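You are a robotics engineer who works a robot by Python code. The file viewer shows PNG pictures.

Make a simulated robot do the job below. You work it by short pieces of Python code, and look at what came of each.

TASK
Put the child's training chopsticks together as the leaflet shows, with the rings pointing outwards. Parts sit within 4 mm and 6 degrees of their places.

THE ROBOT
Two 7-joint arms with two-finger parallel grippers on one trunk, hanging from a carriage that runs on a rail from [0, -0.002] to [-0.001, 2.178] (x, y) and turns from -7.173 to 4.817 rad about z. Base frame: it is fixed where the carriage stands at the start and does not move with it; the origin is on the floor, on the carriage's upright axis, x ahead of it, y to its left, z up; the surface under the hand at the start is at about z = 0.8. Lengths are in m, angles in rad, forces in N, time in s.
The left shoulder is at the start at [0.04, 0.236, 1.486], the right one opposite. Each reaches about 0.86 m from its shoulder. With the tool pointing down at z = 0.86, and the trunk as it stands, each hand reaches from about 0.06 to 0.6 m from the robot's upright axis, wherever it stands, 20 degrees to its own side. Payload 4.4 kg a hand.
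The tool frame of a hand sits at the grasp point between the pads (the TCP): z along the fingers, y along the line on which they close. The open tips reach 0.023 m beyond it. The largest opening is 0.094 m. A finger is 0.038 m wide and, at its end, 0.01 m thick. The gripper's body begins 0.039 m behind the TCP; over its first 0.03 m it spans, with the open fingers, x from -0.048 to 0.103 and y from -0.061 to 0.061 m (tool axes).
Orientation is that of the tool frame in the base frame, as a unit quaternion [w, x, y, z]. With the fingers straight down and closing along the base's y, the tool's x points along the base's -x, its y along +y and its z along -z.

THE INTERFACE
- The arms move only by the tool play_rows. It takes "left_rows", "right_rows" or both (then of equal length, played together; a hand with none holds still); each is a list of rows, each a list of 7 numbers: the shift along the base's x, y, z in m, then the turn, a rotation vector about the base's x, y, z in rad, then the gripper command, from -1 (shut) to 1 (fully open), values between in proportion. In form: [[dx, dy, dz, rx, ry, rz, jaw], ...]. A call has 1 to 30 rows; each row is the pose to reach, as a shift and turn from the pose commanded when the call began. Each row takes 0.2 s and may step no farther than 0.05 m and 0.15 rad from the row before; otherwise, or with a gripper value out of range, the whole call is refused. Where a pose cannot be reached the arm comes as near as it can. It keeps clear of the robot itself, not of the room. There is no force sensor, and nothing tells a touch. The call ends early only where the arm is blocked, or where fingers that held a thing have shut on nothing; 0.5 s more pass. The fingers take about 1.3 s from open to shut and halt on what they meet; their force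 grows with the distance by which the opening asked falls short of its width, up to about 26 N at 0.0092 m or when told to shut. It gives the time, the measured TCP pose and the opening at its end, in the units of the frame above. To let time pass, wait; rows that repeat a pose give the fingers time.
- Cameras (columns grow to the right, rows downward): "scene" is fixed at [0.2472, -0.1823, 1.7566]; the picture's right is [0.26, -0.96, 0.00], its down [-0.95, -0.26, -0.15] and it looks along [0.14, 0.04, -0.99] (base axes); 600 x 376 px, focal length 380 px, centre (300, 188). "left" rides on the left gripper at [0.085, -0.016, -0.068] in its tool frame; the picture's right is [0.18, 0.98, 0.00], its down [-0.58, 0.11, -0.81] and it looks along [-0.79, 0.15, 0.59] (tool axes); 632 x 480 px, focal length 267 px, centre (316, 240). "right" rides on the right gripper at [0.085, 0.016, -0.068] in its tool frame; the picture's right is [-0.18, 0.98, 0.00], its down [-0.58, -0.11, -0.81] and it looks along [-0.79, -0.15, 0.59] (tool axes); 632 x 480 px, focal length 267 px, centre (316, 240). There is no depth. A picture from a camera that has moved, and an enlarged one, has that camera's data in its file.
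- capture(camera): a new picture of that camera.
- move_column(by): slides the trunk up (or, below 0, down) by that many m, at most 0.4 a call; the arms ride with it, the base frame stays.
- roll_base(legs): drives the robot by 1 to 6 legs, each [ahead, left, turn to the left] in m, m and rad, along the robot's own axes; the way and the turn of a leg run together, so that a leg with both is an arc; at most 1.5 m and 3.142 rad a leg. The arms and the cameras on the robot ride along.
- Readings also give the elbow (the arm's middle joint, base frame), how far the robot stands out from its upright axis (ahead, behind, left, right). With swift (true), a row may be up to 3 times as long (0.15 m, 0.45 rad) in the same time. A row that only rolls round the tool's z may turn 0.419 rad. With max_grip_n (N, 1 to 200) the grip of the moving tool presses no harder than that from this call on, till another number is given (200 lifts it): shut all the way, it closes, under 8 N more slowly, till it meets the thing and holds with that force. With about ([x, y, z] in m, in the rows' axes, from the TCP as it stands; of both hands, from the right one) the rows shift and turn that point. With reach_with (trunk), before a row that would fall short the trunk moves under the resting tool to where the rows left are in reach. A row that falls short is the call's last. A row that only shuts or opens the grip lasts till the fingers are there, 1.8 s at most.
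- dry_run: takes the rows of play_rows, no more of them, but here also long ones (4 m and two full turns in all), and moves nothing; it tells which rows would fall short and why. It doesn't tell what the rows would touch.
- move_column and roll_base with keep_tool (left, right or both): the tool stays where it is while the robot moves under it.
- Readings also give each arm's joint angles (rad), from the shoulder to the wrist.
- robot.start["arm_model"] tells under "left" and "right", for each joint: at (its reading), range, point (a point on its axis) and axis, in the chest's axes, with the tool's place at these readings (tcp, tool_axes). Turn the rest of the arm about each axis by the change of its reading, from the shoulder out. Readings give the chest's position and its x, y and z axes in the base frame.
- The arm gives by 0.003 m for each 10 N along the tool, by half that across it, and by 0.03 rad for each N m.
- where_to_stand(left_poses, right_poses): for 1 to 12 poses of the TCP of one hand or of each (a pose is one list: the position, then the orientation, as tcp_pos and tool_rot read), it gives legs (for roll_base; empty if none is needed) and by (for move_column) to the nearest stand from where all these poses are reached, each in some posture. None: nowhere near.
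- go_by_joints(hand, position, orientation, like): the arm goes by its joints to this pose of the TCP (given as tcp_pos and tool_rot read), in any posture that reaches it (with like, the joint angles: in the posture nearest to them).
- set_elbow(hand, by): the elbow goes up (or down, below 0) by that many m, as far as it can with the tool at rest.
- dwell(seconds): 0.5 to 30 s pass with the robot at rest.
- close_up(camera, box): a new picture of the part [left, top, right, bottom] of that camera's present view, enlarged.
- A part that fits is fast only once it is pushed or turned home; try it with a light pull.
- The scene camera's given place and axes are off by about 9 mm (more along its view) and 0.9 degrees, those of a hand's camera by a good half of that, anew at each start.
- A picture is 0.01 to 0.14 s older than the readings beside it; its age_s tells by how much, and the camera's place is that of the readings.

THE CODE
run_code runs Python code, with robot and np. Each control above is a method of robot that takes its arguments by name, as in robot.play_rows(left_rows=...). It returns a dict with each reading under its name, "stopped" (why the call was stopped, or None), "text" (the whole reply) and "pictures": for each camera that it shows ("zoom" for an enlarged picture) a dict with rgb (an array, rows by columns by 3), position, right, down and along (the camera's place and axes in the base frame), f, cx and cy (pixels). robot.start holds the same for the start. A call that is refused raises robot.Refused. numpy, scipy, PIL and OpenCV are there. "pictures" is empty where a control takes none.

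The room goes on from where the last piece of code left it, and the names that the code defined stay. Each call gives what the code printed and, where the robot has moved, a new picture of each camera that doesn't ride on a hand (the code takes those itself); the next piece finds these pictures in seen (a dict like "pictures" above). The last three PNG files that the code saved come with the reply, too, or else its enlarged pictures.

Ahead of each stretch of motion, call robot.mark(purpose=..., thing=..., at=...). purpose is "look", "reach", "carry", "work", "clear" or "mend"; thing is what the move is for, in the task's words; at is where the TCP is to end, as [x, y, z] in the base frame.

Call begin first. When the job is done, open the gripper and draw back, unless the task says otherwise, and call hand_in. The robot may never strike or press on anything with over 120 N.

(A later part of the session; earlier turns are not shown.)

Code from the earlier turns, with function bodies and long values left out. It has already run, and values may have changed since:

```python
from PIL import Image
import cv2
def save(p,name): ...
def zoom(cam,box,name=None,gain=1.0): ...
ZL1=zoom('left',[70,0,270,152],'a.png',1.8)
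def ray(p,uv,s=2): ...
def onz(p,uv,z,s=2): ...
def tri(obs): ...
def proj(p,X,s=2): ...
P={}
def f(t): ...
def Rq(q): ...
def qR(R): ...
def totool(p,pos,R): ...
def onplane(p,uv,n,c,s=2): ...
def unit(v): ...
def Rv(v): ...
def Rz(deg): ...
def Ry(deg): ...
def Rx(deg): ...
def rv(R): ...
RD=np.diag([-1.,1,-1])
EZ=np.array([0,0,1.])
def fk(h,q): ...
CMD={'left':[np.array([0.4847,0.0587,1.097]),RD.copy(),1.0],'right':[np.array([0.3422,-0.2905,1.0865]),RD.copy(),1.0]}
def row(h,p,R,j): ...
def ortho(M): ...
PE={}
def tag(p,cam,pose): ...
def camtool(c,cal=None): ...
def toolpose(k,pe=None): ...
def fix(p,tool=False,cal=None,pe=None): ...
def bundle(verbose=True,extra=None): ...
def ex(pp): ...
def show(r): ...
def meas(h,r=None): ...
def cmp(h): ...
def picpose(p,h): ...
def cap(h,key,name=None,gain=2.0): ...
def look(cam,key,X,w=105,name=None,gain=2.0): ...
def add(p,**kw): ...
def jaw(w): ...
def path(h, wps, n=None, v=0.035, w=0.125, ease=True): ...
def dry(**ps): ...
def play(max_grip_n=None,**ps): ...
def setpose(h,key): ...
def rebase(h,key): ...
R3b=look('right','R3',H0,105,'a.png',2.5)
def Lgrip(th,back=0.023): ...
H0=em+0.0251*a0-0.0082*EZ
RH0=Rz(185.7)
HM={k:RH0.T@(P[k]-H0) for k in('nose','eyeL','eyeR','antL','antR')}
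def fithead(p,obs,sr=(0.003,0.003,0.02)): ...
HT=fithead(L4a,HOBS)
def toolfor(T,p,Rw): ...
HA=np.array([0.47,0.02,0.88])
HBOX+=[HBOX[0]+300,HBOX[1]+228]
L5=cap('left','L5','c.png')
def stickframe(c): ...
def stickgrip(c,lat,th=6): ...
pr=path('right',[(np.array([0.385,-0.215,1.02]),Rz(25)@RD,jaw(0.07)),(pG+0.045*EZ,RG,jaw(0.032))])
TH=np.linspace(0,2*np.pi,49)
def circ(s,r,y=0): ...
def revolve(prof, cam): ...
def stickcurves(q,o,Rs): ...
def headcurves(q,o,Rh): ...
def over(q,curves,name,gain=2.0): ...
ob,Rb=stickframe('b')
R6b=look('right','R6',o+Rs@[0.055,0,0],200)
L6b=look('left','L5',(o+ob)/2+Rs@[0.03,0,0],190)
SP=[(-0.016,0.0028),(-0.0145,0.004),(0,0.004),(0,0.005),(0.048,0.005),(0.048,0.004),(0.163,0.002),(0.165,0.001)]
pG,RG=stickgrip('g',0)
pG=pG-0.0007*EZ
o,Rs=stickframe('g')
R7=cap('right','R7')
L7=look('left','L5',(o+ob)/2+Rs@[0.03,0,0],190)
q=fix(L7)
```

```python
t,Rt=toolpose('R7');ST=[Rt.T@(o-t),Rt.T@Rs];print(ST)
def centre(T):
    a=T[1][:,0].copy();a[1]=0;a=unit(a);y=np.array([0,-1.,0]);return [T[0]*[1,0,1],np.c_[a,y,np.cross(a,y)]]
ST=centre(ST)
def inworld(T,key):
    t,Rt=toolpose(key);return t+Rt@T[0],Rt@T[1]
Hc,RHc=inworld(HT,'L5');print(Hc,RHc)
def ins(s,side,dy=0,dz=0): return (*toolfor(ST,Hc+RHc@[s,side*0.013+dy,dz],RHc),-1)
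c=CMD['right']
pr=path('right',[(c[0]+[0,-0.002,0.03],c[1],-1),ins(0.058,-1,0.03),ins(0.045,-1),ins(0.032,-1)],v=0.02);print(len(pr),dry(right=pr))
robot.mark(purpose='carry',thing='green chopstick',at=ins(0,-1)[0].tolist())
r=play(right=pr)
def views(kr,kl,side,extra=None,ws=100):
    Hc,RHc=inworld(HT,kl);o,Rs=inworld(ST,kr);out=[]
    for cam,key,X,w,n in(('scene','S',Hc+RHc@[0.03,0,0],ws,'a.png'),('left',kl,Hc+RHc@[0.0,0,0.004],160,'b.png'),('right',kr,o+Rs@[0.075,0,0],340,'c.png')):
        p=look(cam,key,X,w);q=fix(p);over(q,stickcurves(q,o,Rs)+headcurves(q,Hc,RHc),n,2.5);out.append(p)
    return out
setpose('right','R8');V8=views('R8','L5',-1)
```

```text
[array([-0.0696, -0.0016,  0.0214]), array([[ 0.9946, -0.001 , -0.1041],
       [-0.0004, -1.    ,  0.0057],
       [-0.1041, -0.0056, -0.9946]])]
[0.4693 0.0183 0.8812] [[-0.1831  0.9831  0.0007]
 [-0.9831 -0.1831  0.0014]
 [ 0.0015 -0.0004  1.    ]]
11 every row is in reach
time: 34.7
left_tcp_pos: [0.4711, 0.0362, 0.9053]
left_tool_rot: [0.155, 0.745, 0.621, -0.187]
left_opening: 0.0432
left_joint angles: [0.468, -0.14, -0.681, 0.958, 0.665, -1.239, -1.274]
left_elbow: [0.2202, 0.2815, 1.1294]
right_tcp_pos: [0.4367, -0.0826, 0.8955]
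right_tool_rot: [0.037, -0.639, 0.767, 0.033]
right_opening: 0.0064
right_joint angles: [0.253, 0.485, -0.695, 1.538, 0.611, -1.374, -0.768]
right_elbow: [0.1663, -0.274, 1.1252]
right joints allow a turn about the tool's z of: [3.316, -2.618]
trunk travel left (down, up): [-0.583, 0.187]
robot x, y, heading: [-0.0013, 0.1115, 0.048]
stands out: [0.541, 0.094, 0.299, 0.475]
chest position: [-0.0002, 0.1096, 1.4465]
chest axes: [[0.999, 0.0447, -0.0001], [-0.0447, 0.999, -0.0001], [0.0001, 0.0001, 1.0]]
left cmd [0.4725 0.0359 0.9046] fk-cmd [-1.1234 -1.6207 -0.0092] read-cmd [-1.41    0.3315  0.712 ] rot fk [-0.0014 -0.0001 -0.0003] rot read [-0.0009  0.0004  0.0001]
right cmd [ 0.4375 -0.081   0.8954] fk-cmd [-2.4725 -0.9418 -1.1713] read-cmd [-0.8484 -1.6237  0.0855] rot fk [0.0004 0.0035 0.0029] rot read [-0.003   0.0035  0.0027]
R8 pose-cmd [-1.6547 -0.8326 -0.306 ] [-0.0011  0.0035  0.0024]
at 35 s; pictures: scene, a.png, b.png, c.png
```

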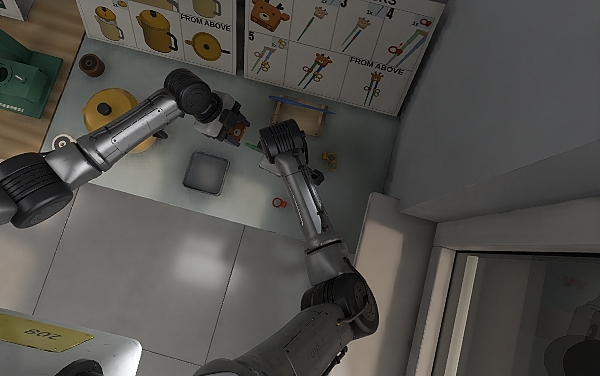

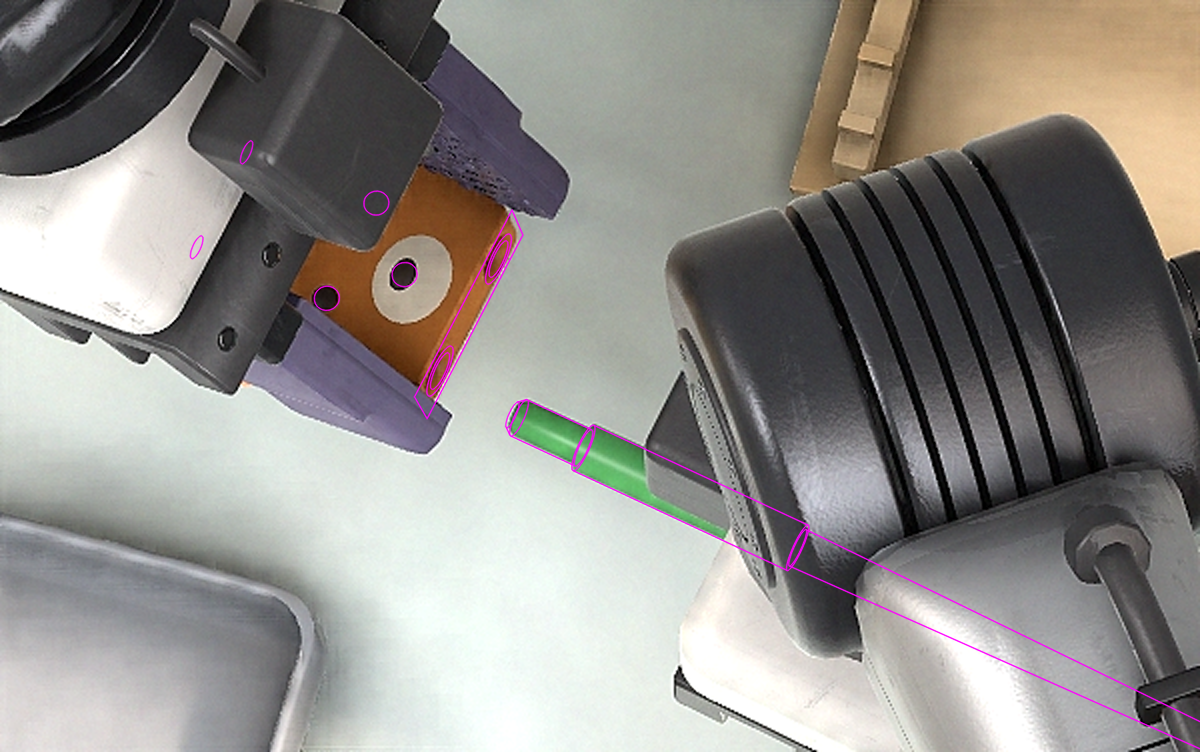

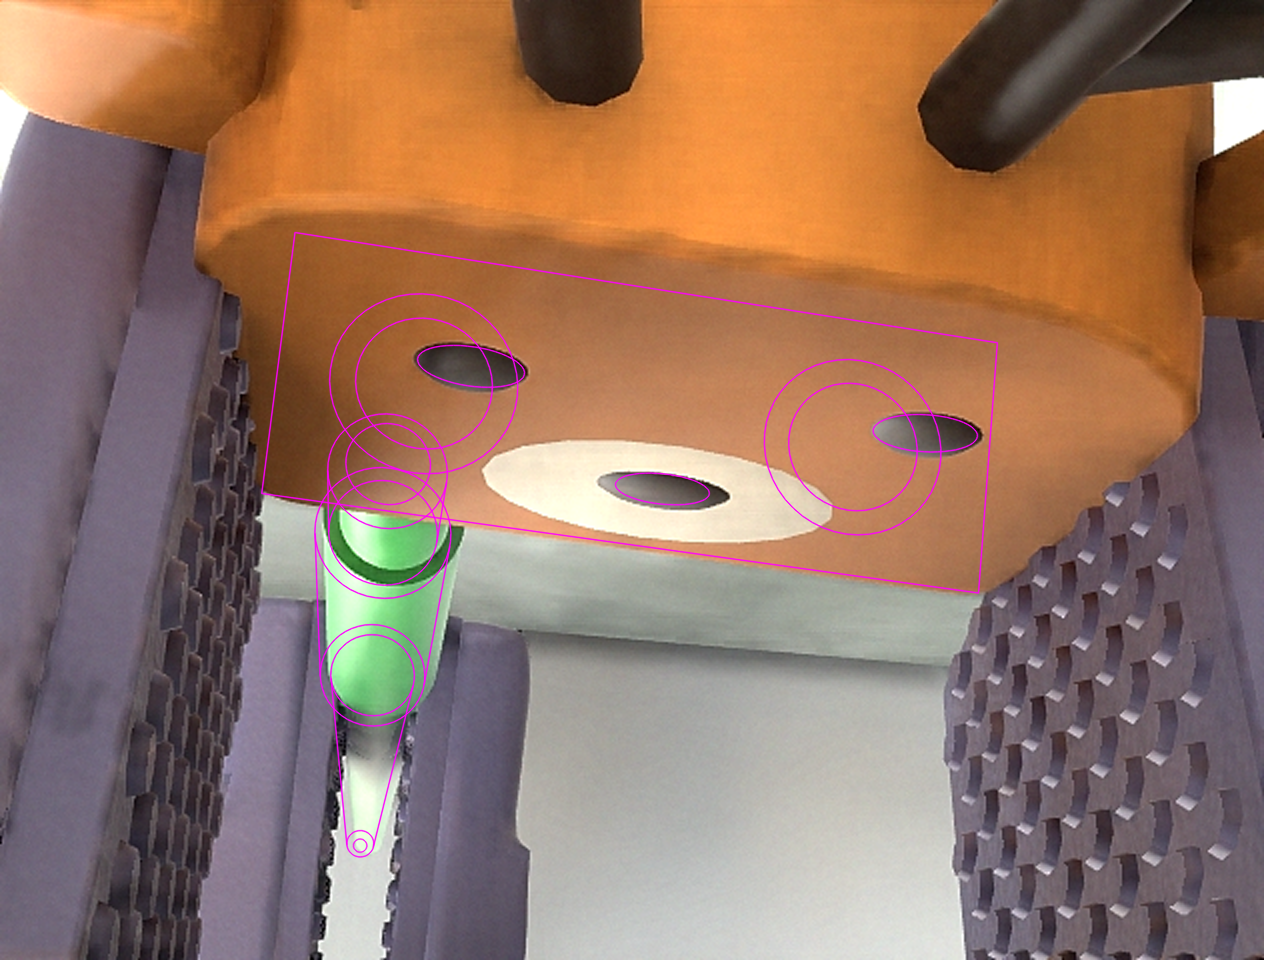

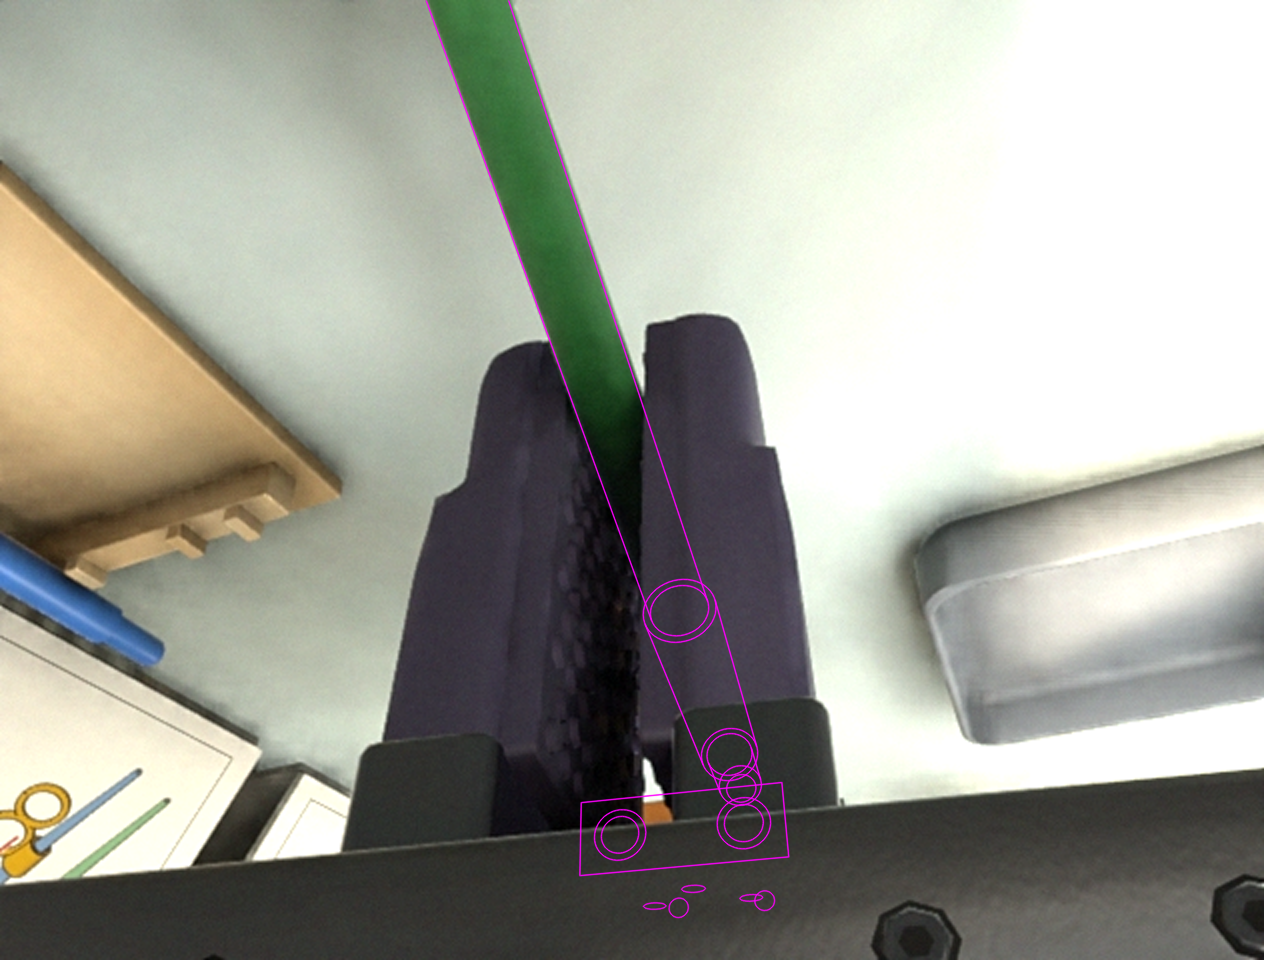

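```python
def crop(q,box,k):
    l,t,r_,b=[int(x//2) for x in box];q=dict(q);q['rgb']=cv2.resize(q['rgb'][t:b,l:r_],None,fx=k,fy=k,interpolation=cv2.INTER_CUBIC)
    q['f']*=k;q['cx']=(q['cx']-l)*k;q['cy']=(q['cy']-t)*k;return q
q=crop(fix(R3b),(420,360,960,780),2);over(q,headcurves(q,H0,RH0),'a.png',3)
o,Rs=inworld(ST,'R8')
L8=look('left','L5',o+Rs@[0.03,0,0],105);L8c=crop(L8,(316,240,948,900),2);over(fix(L8c),[],'b.png',1.6)
S8c=crop(V8[0],(280,150,740,550),3);over(fix(S8c),[],'c.png',2.5)
print([proj(fix(L8c),o+Rs@[s,0,0]) for s in(0,0.048,0.165)],[proj(fix(S8c),o+Rs@[s,0,0]) for s in(-0.016,0)],[proj(fix(S8c),Hc+RHc@x) for x in(HM['nose'],HM['eyeL'],[0,-0.013,0],[0,0.013,0])])
```

```text
[array([677.3631, 184.8727]), array([645.3282, 619.356 ]), array([ 607.    , 1139.1935])] [array([697.3573, 794.7203]), array([910.5407, 894.0699])] [array([374.1185, 373.8997]), array([140.7172, 445.074 ]), array([480.3279, 663.474 ]), array([655.6877, 327.3958])]
at 35 s; pictures: a.png, b.png, c.png
```

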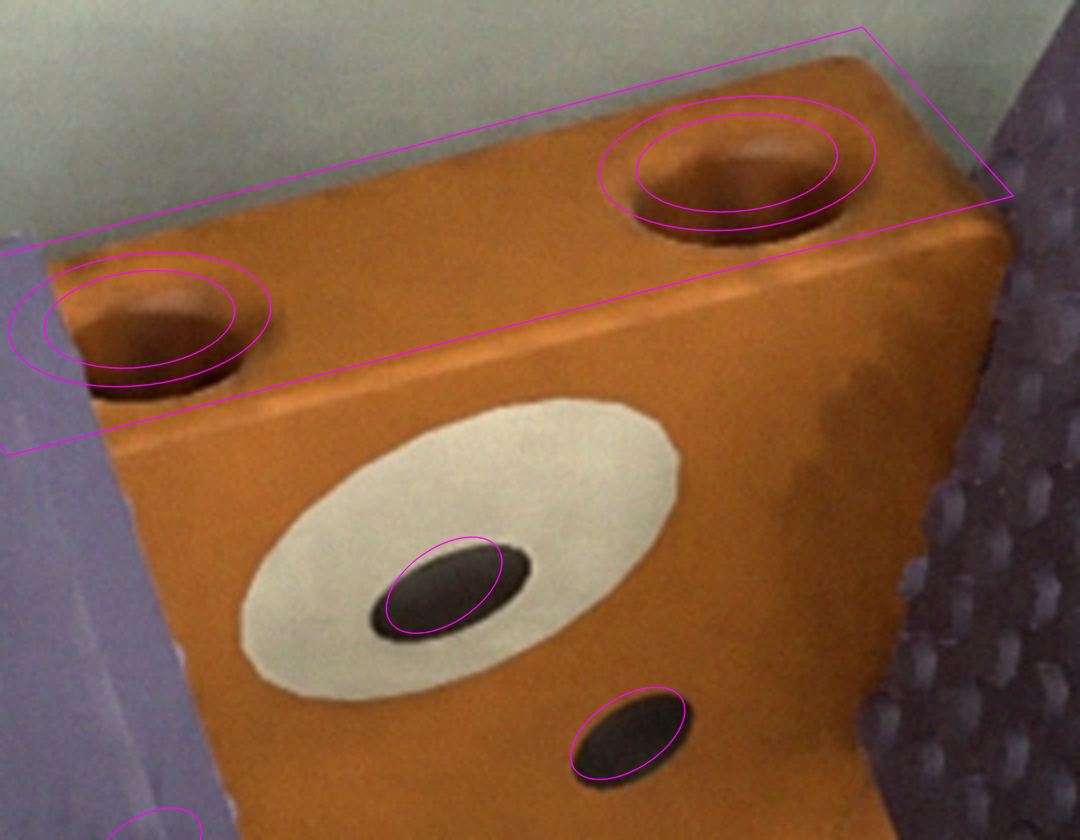

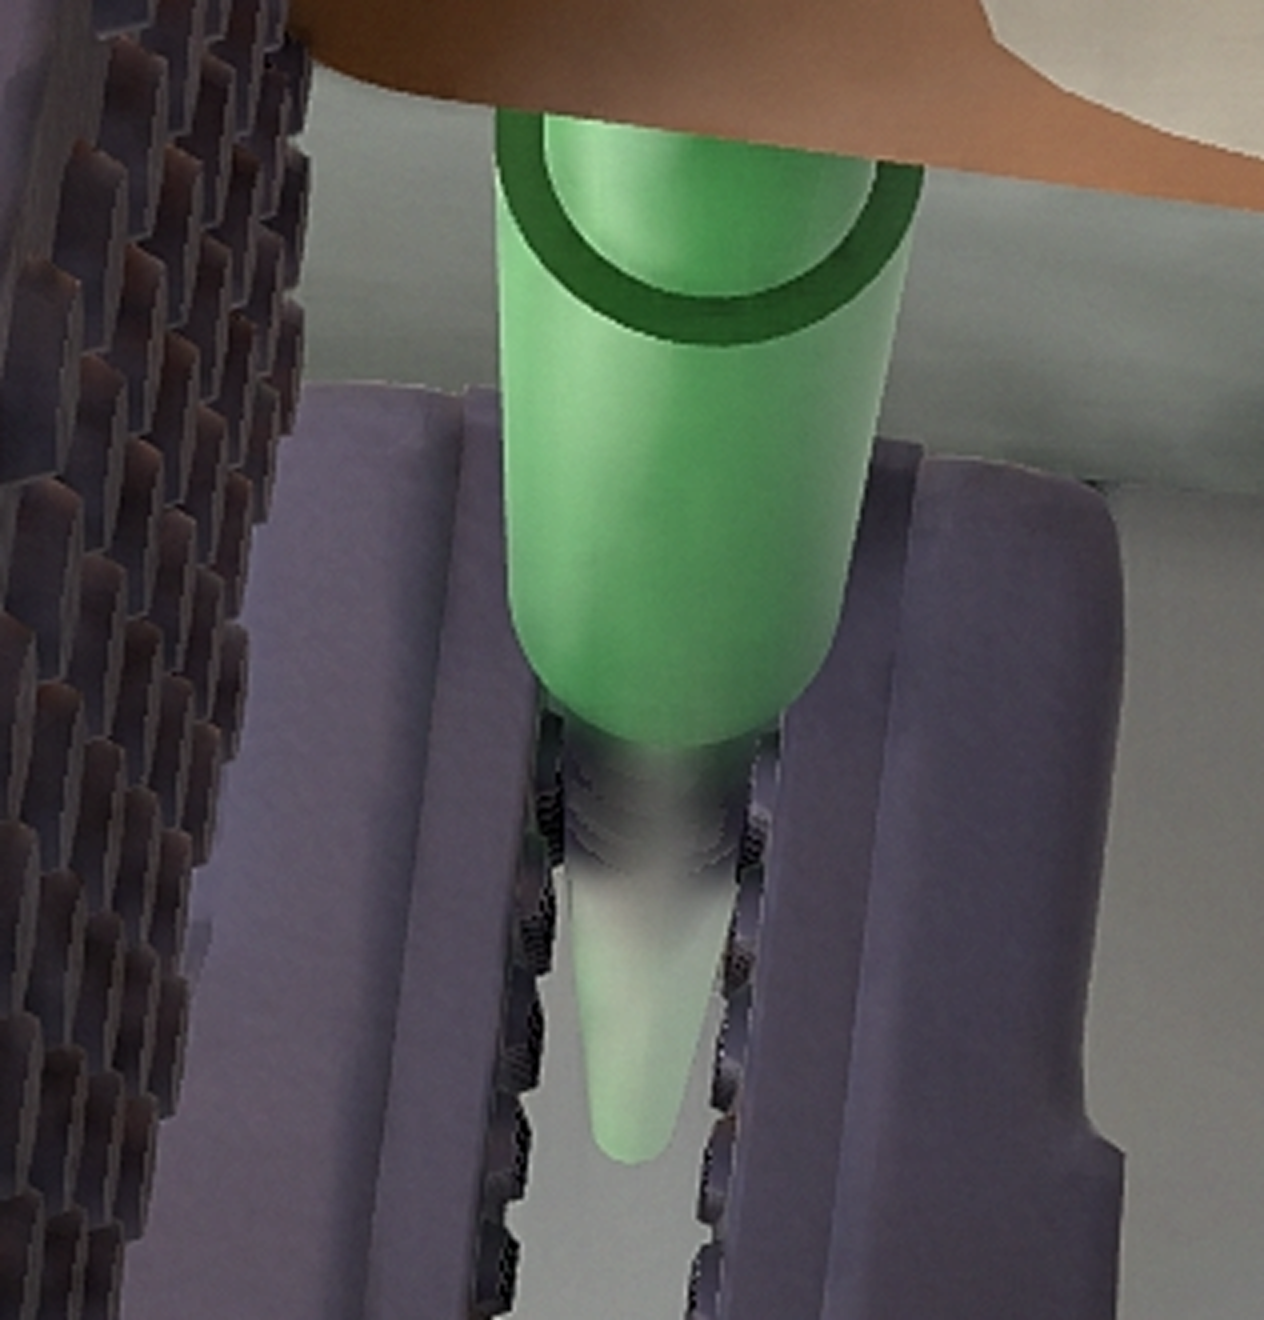

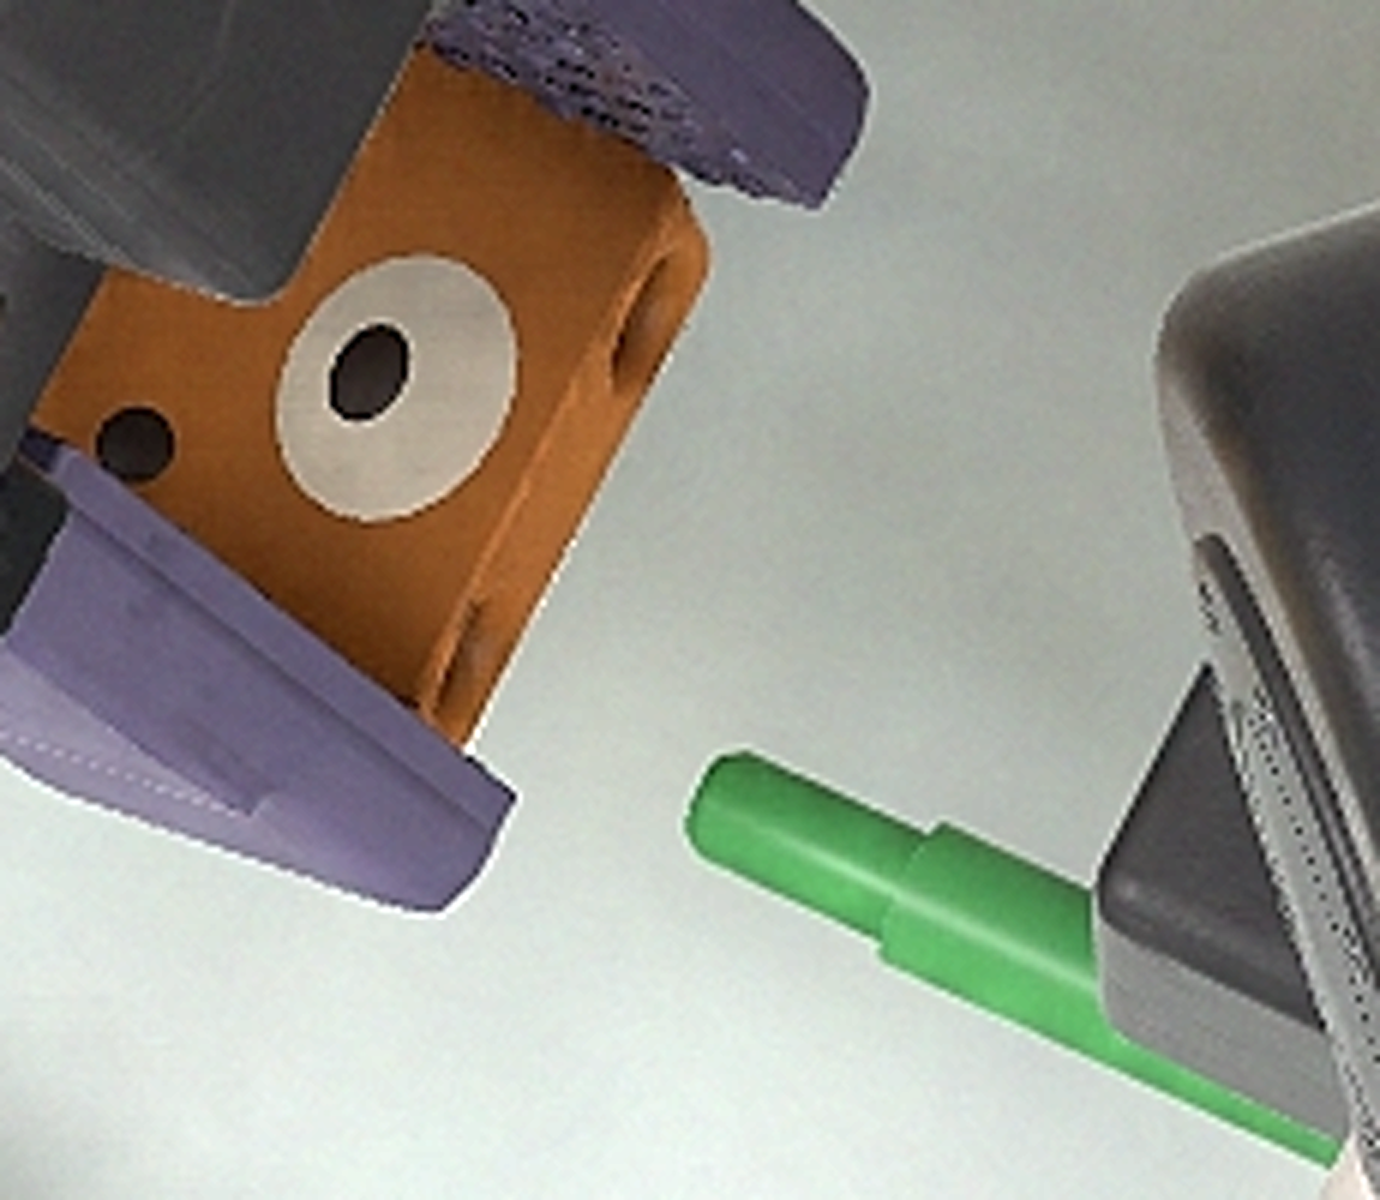

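```python
def inhead(p): return totool(fix(p,True),HT[0],HT[1])
s0=(RHc.T@(o-Hc))[0]+0.0002;print('model',RHc.T@(o-Hc),RHc.T@Rs[:,0])
qh=inhead(L8c);print(qh['position'])
XS=np.array([onplane(qh,uv,[1,0,0],s0+s) for uv,s in(((710,140),0),((675,588),0.048),((631,1124),0.1635))]);print(XS*1e3)
print('dia',np.linalg.norm(onplane(qh,(495,135),[1,0,0],s0)-onplane(qh,(925,150),[1,0,0],s0)))
qs=totool(fix(S8c),Hc,RHc);print(onz(qs,(916,890),-0.0012),onz(qs,(703,790),-0.0012))
```

```text
model [ 0.0331 -0.0147 -0.0004] [1.     0.0024 0.0017]
[-0.1195 -0.0131  0.0445]
[[ 33.3459 -14.0383  -1.7243]
 [ 81.3459 -13.7673  -1.5253]
 [196.8459 -13.2117  -0.8534]]
dia 0.01041035031697747
[ 0.0332 -0.0141 -0.0012] [ 0.0172 -0.0141 -0.0012]
at 35 s; pictures: none, as the robot has not moved
```

```python
def frame_from(o_,a_):
    a_=unit(a_);y=unit(np.cross(EZ,a_));return o_,np.c_[a_,y,np.cross(a_,y)]
def relock(oh,Rh):
    # part pose in head frame -> pose in the commanded right tool frame
    t,Rt=CMD['right'][:2];return [Rt.T@(Hc+RHc@oh-t),Rt.T@RHc@Rh]
ST0=ST
STc=relock(*frame_from(XS[0],XS[2]-XS[0]))
def ins(s,side,dy=0,dz=0): return (*toolfor(STc,Hc+RHc@[s,side*0.013+dy,dz],RHc),-1)
robot.mark(purpose='carry',thing='green chopstick',at=ins(0,-1)[0].tolist())
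r=play(right=path('right',[ins(0.019,-1)],n=3))
setpose('right','R9')
def endview(side,s,name='b.png',gain=1.6,key='L5'):
    X=Hc+RHc@[s+0.04,side*0.013,0]
    p=look('left',key,X,105);u,v=proj(fix(p),X);c=crop(p,(u-300,v-300,u+300,v+320),2);q=inhead(c)
    over(q,stickcurves(q,np.array([s,side*0.013,0]),np.eye(3)),name,gain);print([proj(q,np.array([s+k,side*.013,0])) for k in(0,.048,.1635)]);return q
def topview(side,s,name='a.png'):
    X=Hc+RHc@[0.008,0,0];p=look('scene','S',X,100);u,v=proj(fix(p),X);q=totool(fix(crop(p,(u-220,v-170,u+220,v+170),3)),Hc,RHc)
    over(q,stickcurves(q,np.array([s,side*0.013,0]),np.eye(3))+headcurves(q,np.zeros(3),np.eye(3))[5:8],name,2.5);return q
qs=topview(-1,0.019);qh=endview(-1,0.019)
```

```text
time: 35.6
left_tcp_pos: [0.4713, 0.0363, 0.9053]
left_tool_rot: [0.155, 0.745, 0.621, -0.187]
left_opening: 0.0432
left_joint angles: [0.468, -0.14, -0.681, 0.958, 0.665, -1.239, -1.274]
left_elbow: [0.2202, 0.2815, 1.1294]
right_tcp_pos: [0.4407, -0.0674, 0.896]
right_tool_rot: [0.037, -0.637, 0.769, 0.034]
right_opening: 0.0064
right_joint angles: [0.271, 0.454, -0.705, 1.522, 0.593, -1.386, -0.747]
right_elbow: [0.1718, -0.2638, 1.1198]
right joints allow a turn about the tool's z of: [3.142, -2.618]
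trunk travel left (down, up): [-0.583, 0.187]
robot x, y, heading: [-0.0013, 0.1115, 0.048]
stands out: [0.542, 0.094, 0.299, 0.464]
chest position: [-0.0001, 0.1097, 1.4465]
chest axes: [[0.999, 0.0448, 0.0], [-0.0448, 0.999, 0.0], [0.0, 0.0, 1.0]]
left cmd [0.4725 0.0359 0.9046] fk-cmd [-0.9629 -1.4182  0.0292] read-cmd [-1.21    0.4315  0.712 ] rot fk [-0.0013 -0.0002 -0.0002] rot read [-0.0009  0.0004  0.0001]
right cmd [ 0.4408 -0.0671  0.8967] fk-cmd [-0.3559 -0.2606 -1.3091] read-cmd [-0.1321 -0.3179 -0.7439] rot fk [-0.0066  0.0038 -0.0012] rot read [-0.0067  0.0061  0.0022]
R9 pose-cmd [-0.7352  0.1235 -0.8184] [-0.0067  0.0041 -0.0006]
[array([654.3796, 168.6696]), array([594.3184, 669.1456]), array([ 526.3603, 1235.4233])]
at 36 s; pictures: scene, a.png, b.png
```

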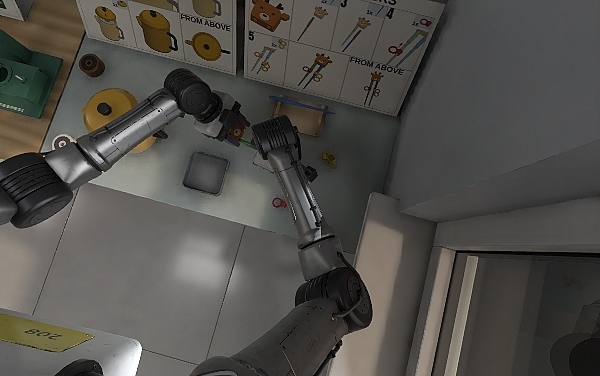

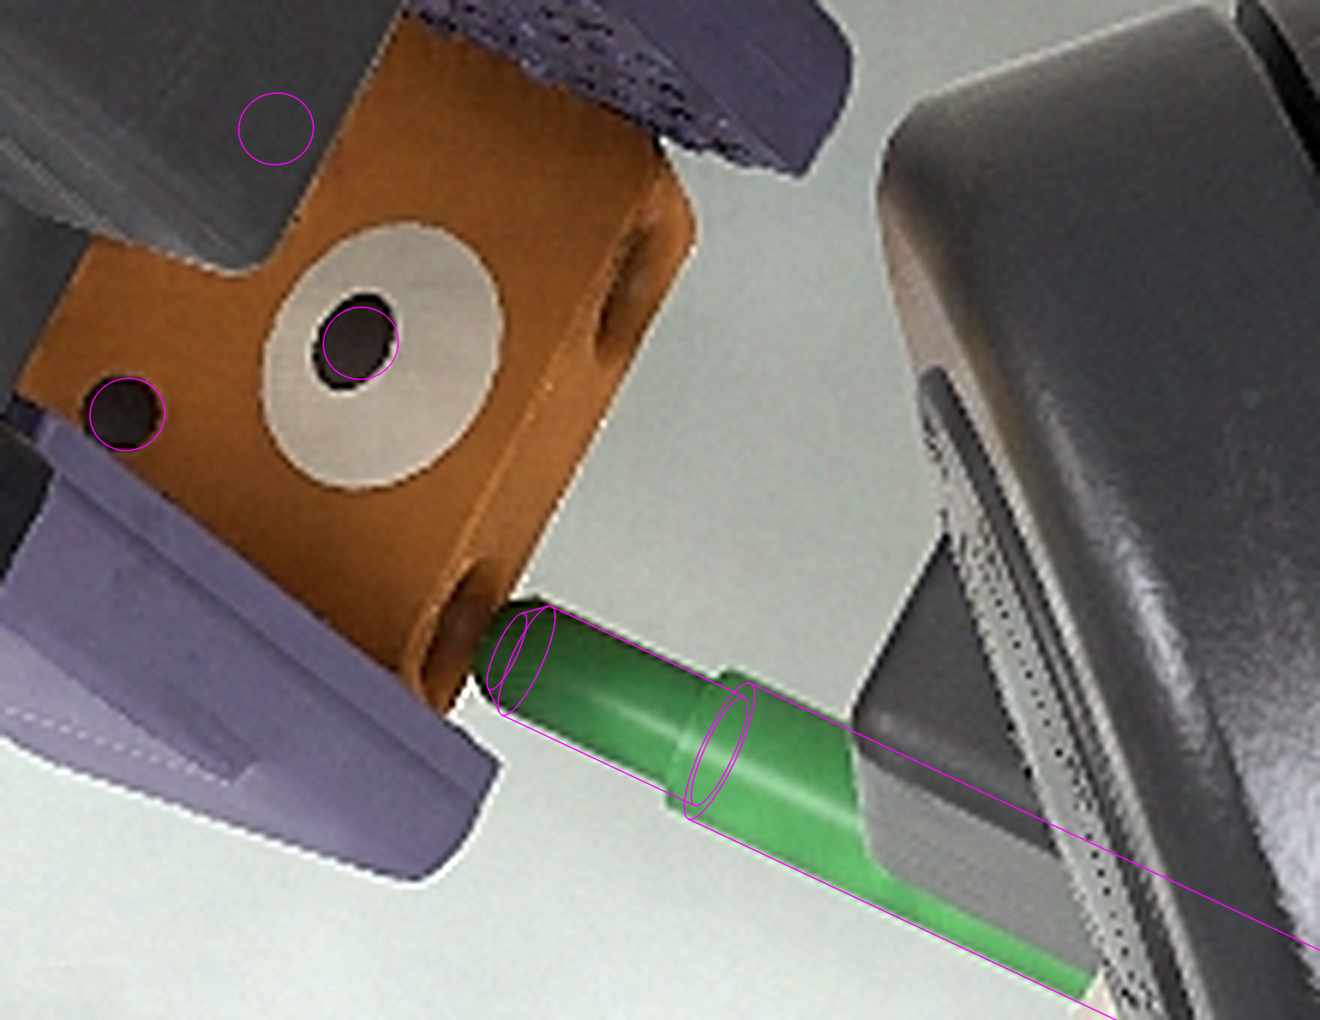

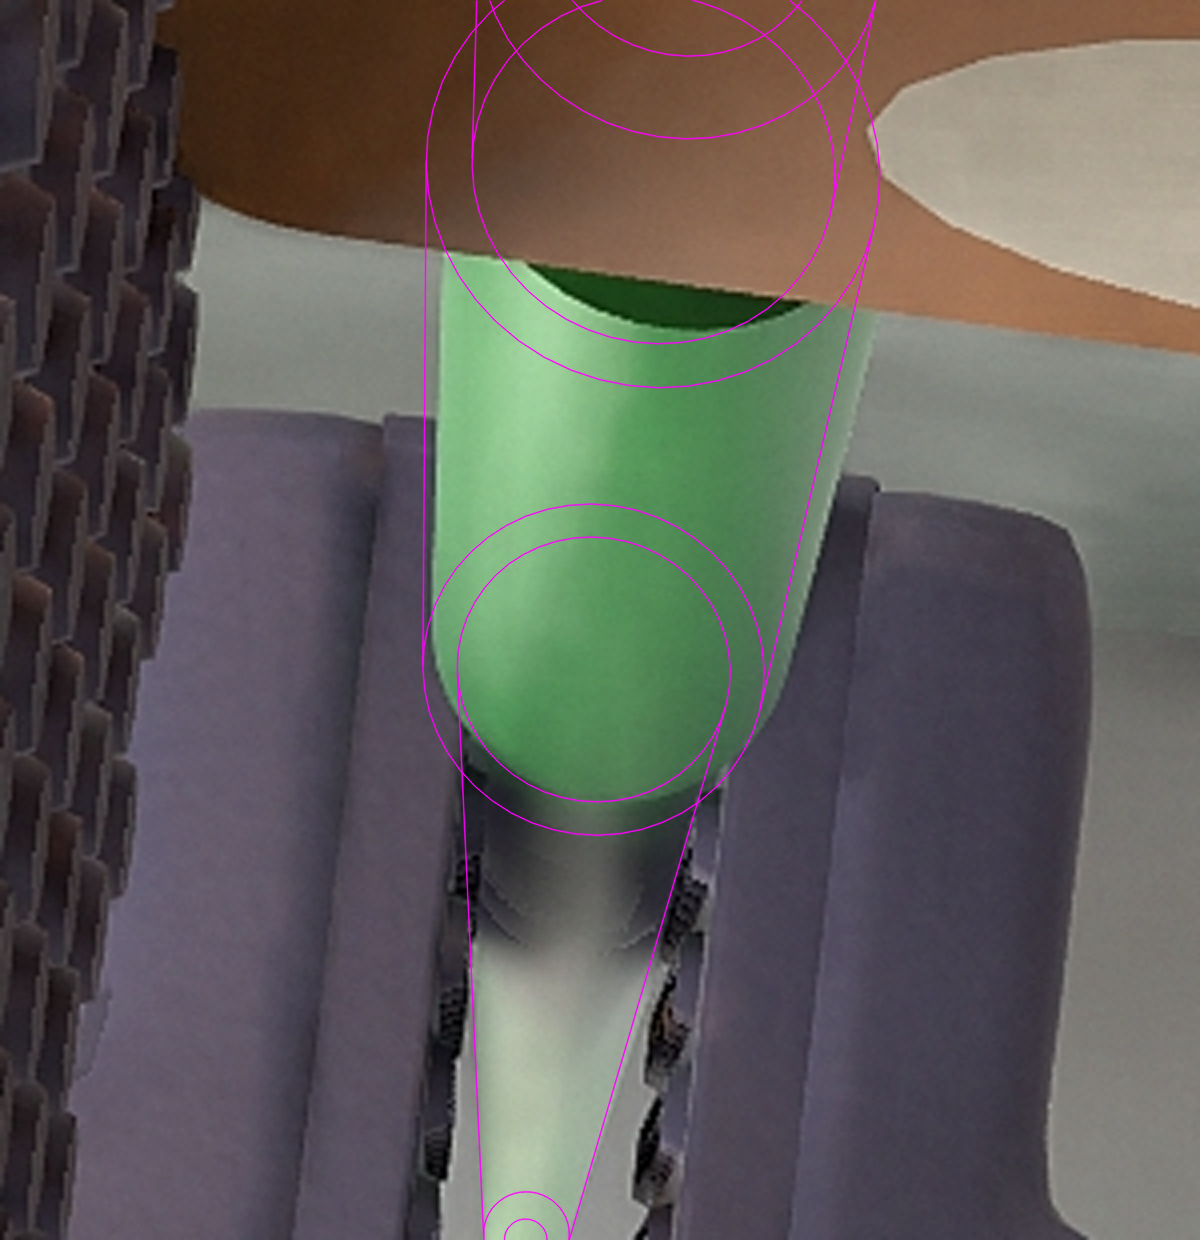

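```python
STc=relock(*frame_from(np.array([0.0179,-0.0128,-0.00095]),[1,0,0.003]))
robot.mark(purpose='work',thing='green chopstick',at=ins(0,-1)[0].tolist())
r=play(right=[ins(s,-1) for s in(0.0165,0.0135,0.010,0.006,0.002,-0.001,-0.0035)])
setpose('right','R10');setpose('left','L10')
qs=topview(-1,0.0);qh=endview(-1,0.0)
def headcheck(name='c.png'):
    p=tag(zoom('left',HBOX),'left','L5');q=inhead(p);over(q,headcurves(q,np.zeros(3),np.eye(3))[5:]+stickcurves(q,np.array([0,-0.013,0]),np.eye(3))[4:]+stickcurves(q,np.array([0,0.013,0]),np.eye(3))[4:],name,1.8);return p
headcheck();
```

```text
time: 37.4
left_tcp_pos: [0.473, 0.0381, 0.9048]
left_tool_rot: [0.153, 0.746, 0.621, -0.183]
left_opening: 0.0432
left_joint angles: [0.469, -0.136, -0.681, 0.962, 0.66, -1.243, -1.272]
left_elbow: [0.2201, 0.2849, 1.1287]
right_tcp_pos: [0.4441, -0.0476, 0.8962]
right_tool_rot: [0.038, -0.637, 0.769, 0.036]
right_opening: 0.0064
right_joint angles: [0.291, 0.417, -0.721, 1.503, 0.581, -1.398, -0.735]
right_elbow: [0.1792, -0.2469, 1.1201]
right joints allow a turn about the tool's z of: [2.967, -2.618]
trunk travel left (down, up): [-0.583, 0.187]
robot x, y, heading: [-0.0013, 0.1115, 0.048]
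stands out: [0.543, 0.094, 0.299, 0.45]
chest position: [-0.0001, 0.1096, 1.4465]
chest axes: [[0.999, 0.0448, 0.0], [-0.0448, 0.999, 0.0], [0.0, 0.0, 1.0]]
left cmd [0.4725 0.0359 0.9046] fk-cmd [0.3374 1.4046 0.2206] read-cmd [0.49   2.2315 0.212 ] rot fk [ 0.0061 -0.003   0.0001] rot read [ 0.0074 -0.0034 -0.0007]
right cmd [ 0.4445 -0.0461  0.8974] fk-cmd [-0.4949 -1.8009 -1.0759] read-cmd [-0.4449 -1.546  -1.2487] rot fk [-0.0048  0.0086  0.004 ] rot read [-0.0053  0.0076  0.0023]
R10 pose-cmd [-0.2471 -1.5205 -0.5698] [-0.0051  0.0087  0.0031]
L10 pose-cmd [0.6807 2.5603 0.4002] [ 0.0064 -0.003  -0.0006]
[array([670.7836,  45.3243]), array([594.133, 684.035]), array([ 513.8147, 1353.3077])]
at 37 s; pictures: scene, a.png, b.png, c.png
```

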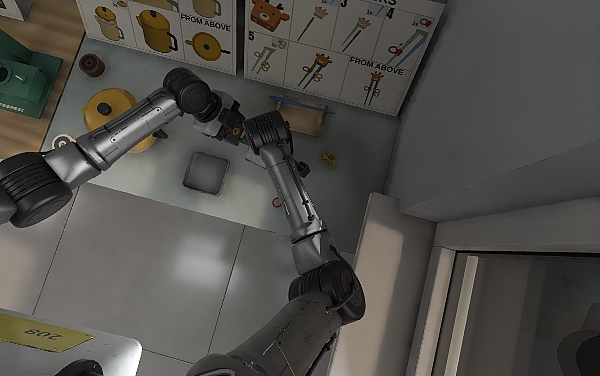

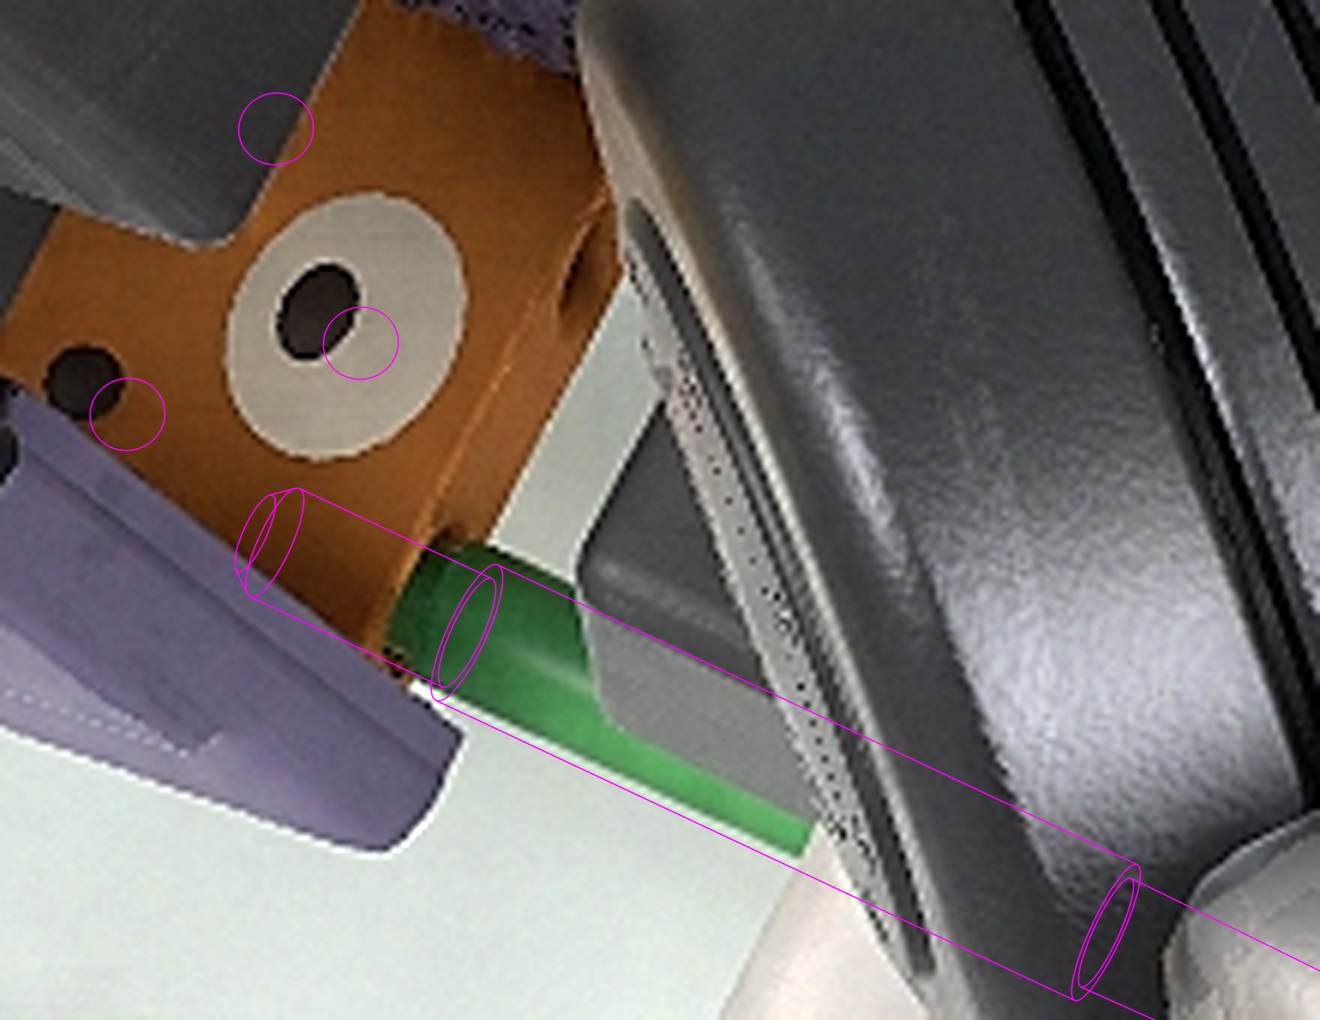

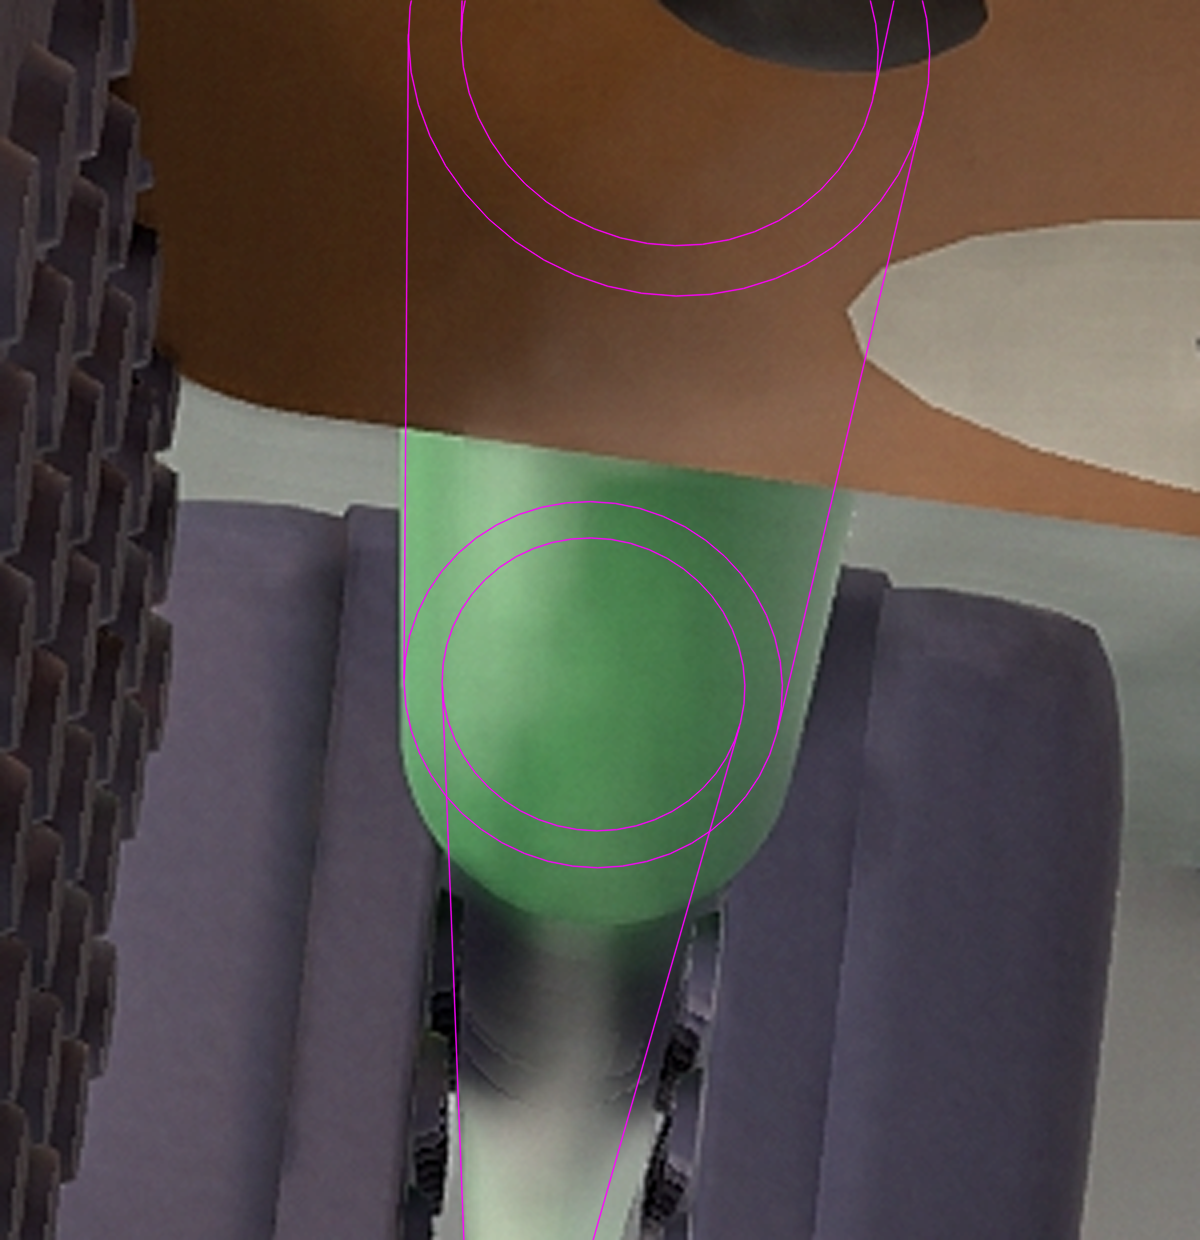

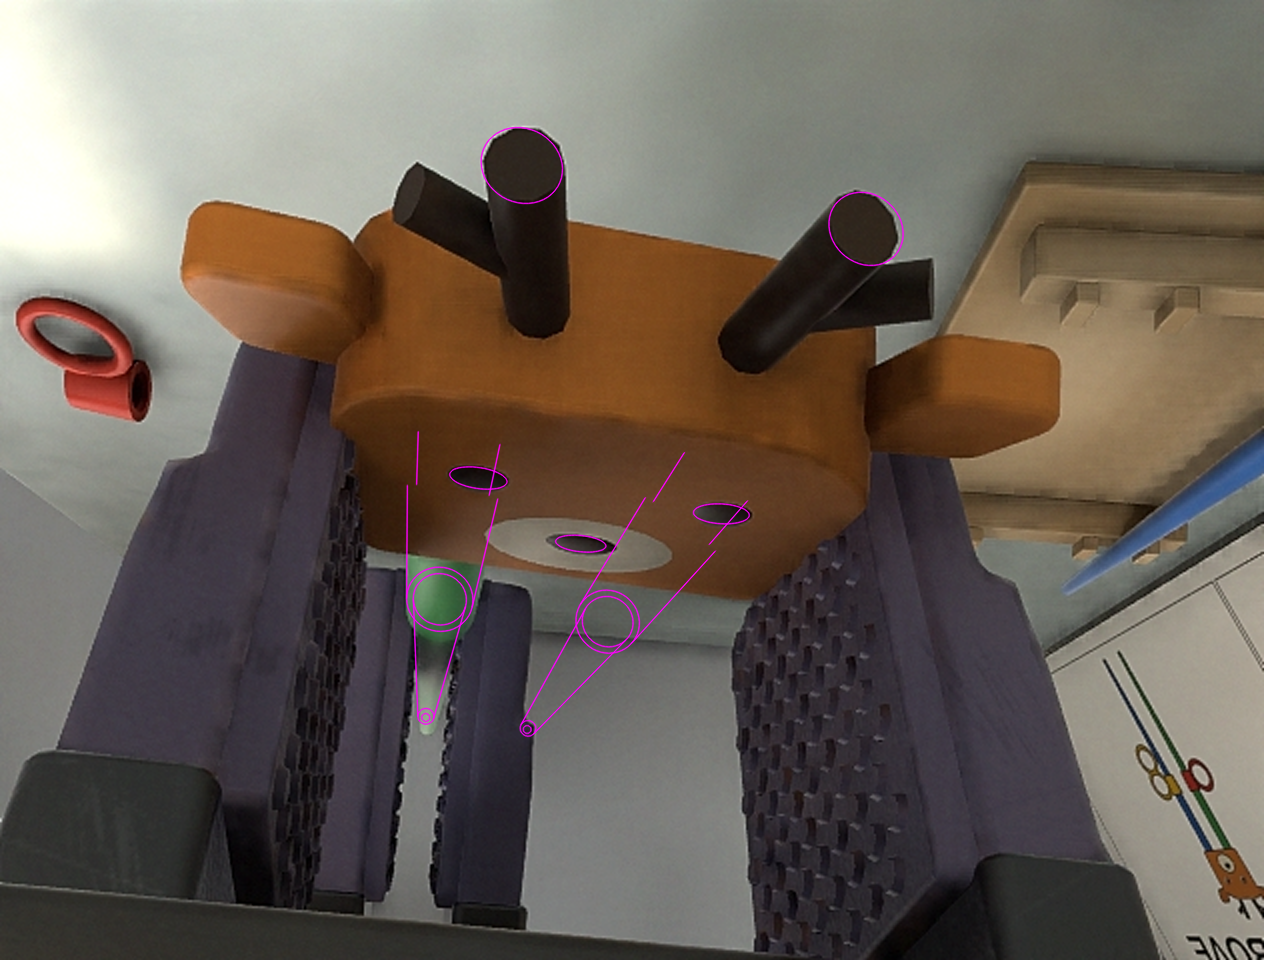

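```python
def rawtop(X,name='a.png',w=130,k=5,gain=3.5,n=6):
    ps=[look('scene','S',X,100) for _ in range(n)];p=dict(ps[0]);p['rgb']=np.mean([x['rgb'] for x in ps],0).astype(np.float32)
    u,v=proj(fix(p),X);q=totool(fix(crop(p,(u-w,v-w*0.75,u+w,v+w*0.75),k)),Hc,RHc);over(q,[],name,gain);return q
qs=rawtop(Hc+RHc@[0,-0.005,0])
def rview(key,name='c.png'):
    o,Rs=inworld(ST0,key);p=look('right',key,o+Rs@[0.075,0,0],340);q=fix(p);over(q,stickcurves(q,o,Rs),name,2.5);return p
rview('R10');
```

```text
at 37 s; pictures: a.png, c.png
```

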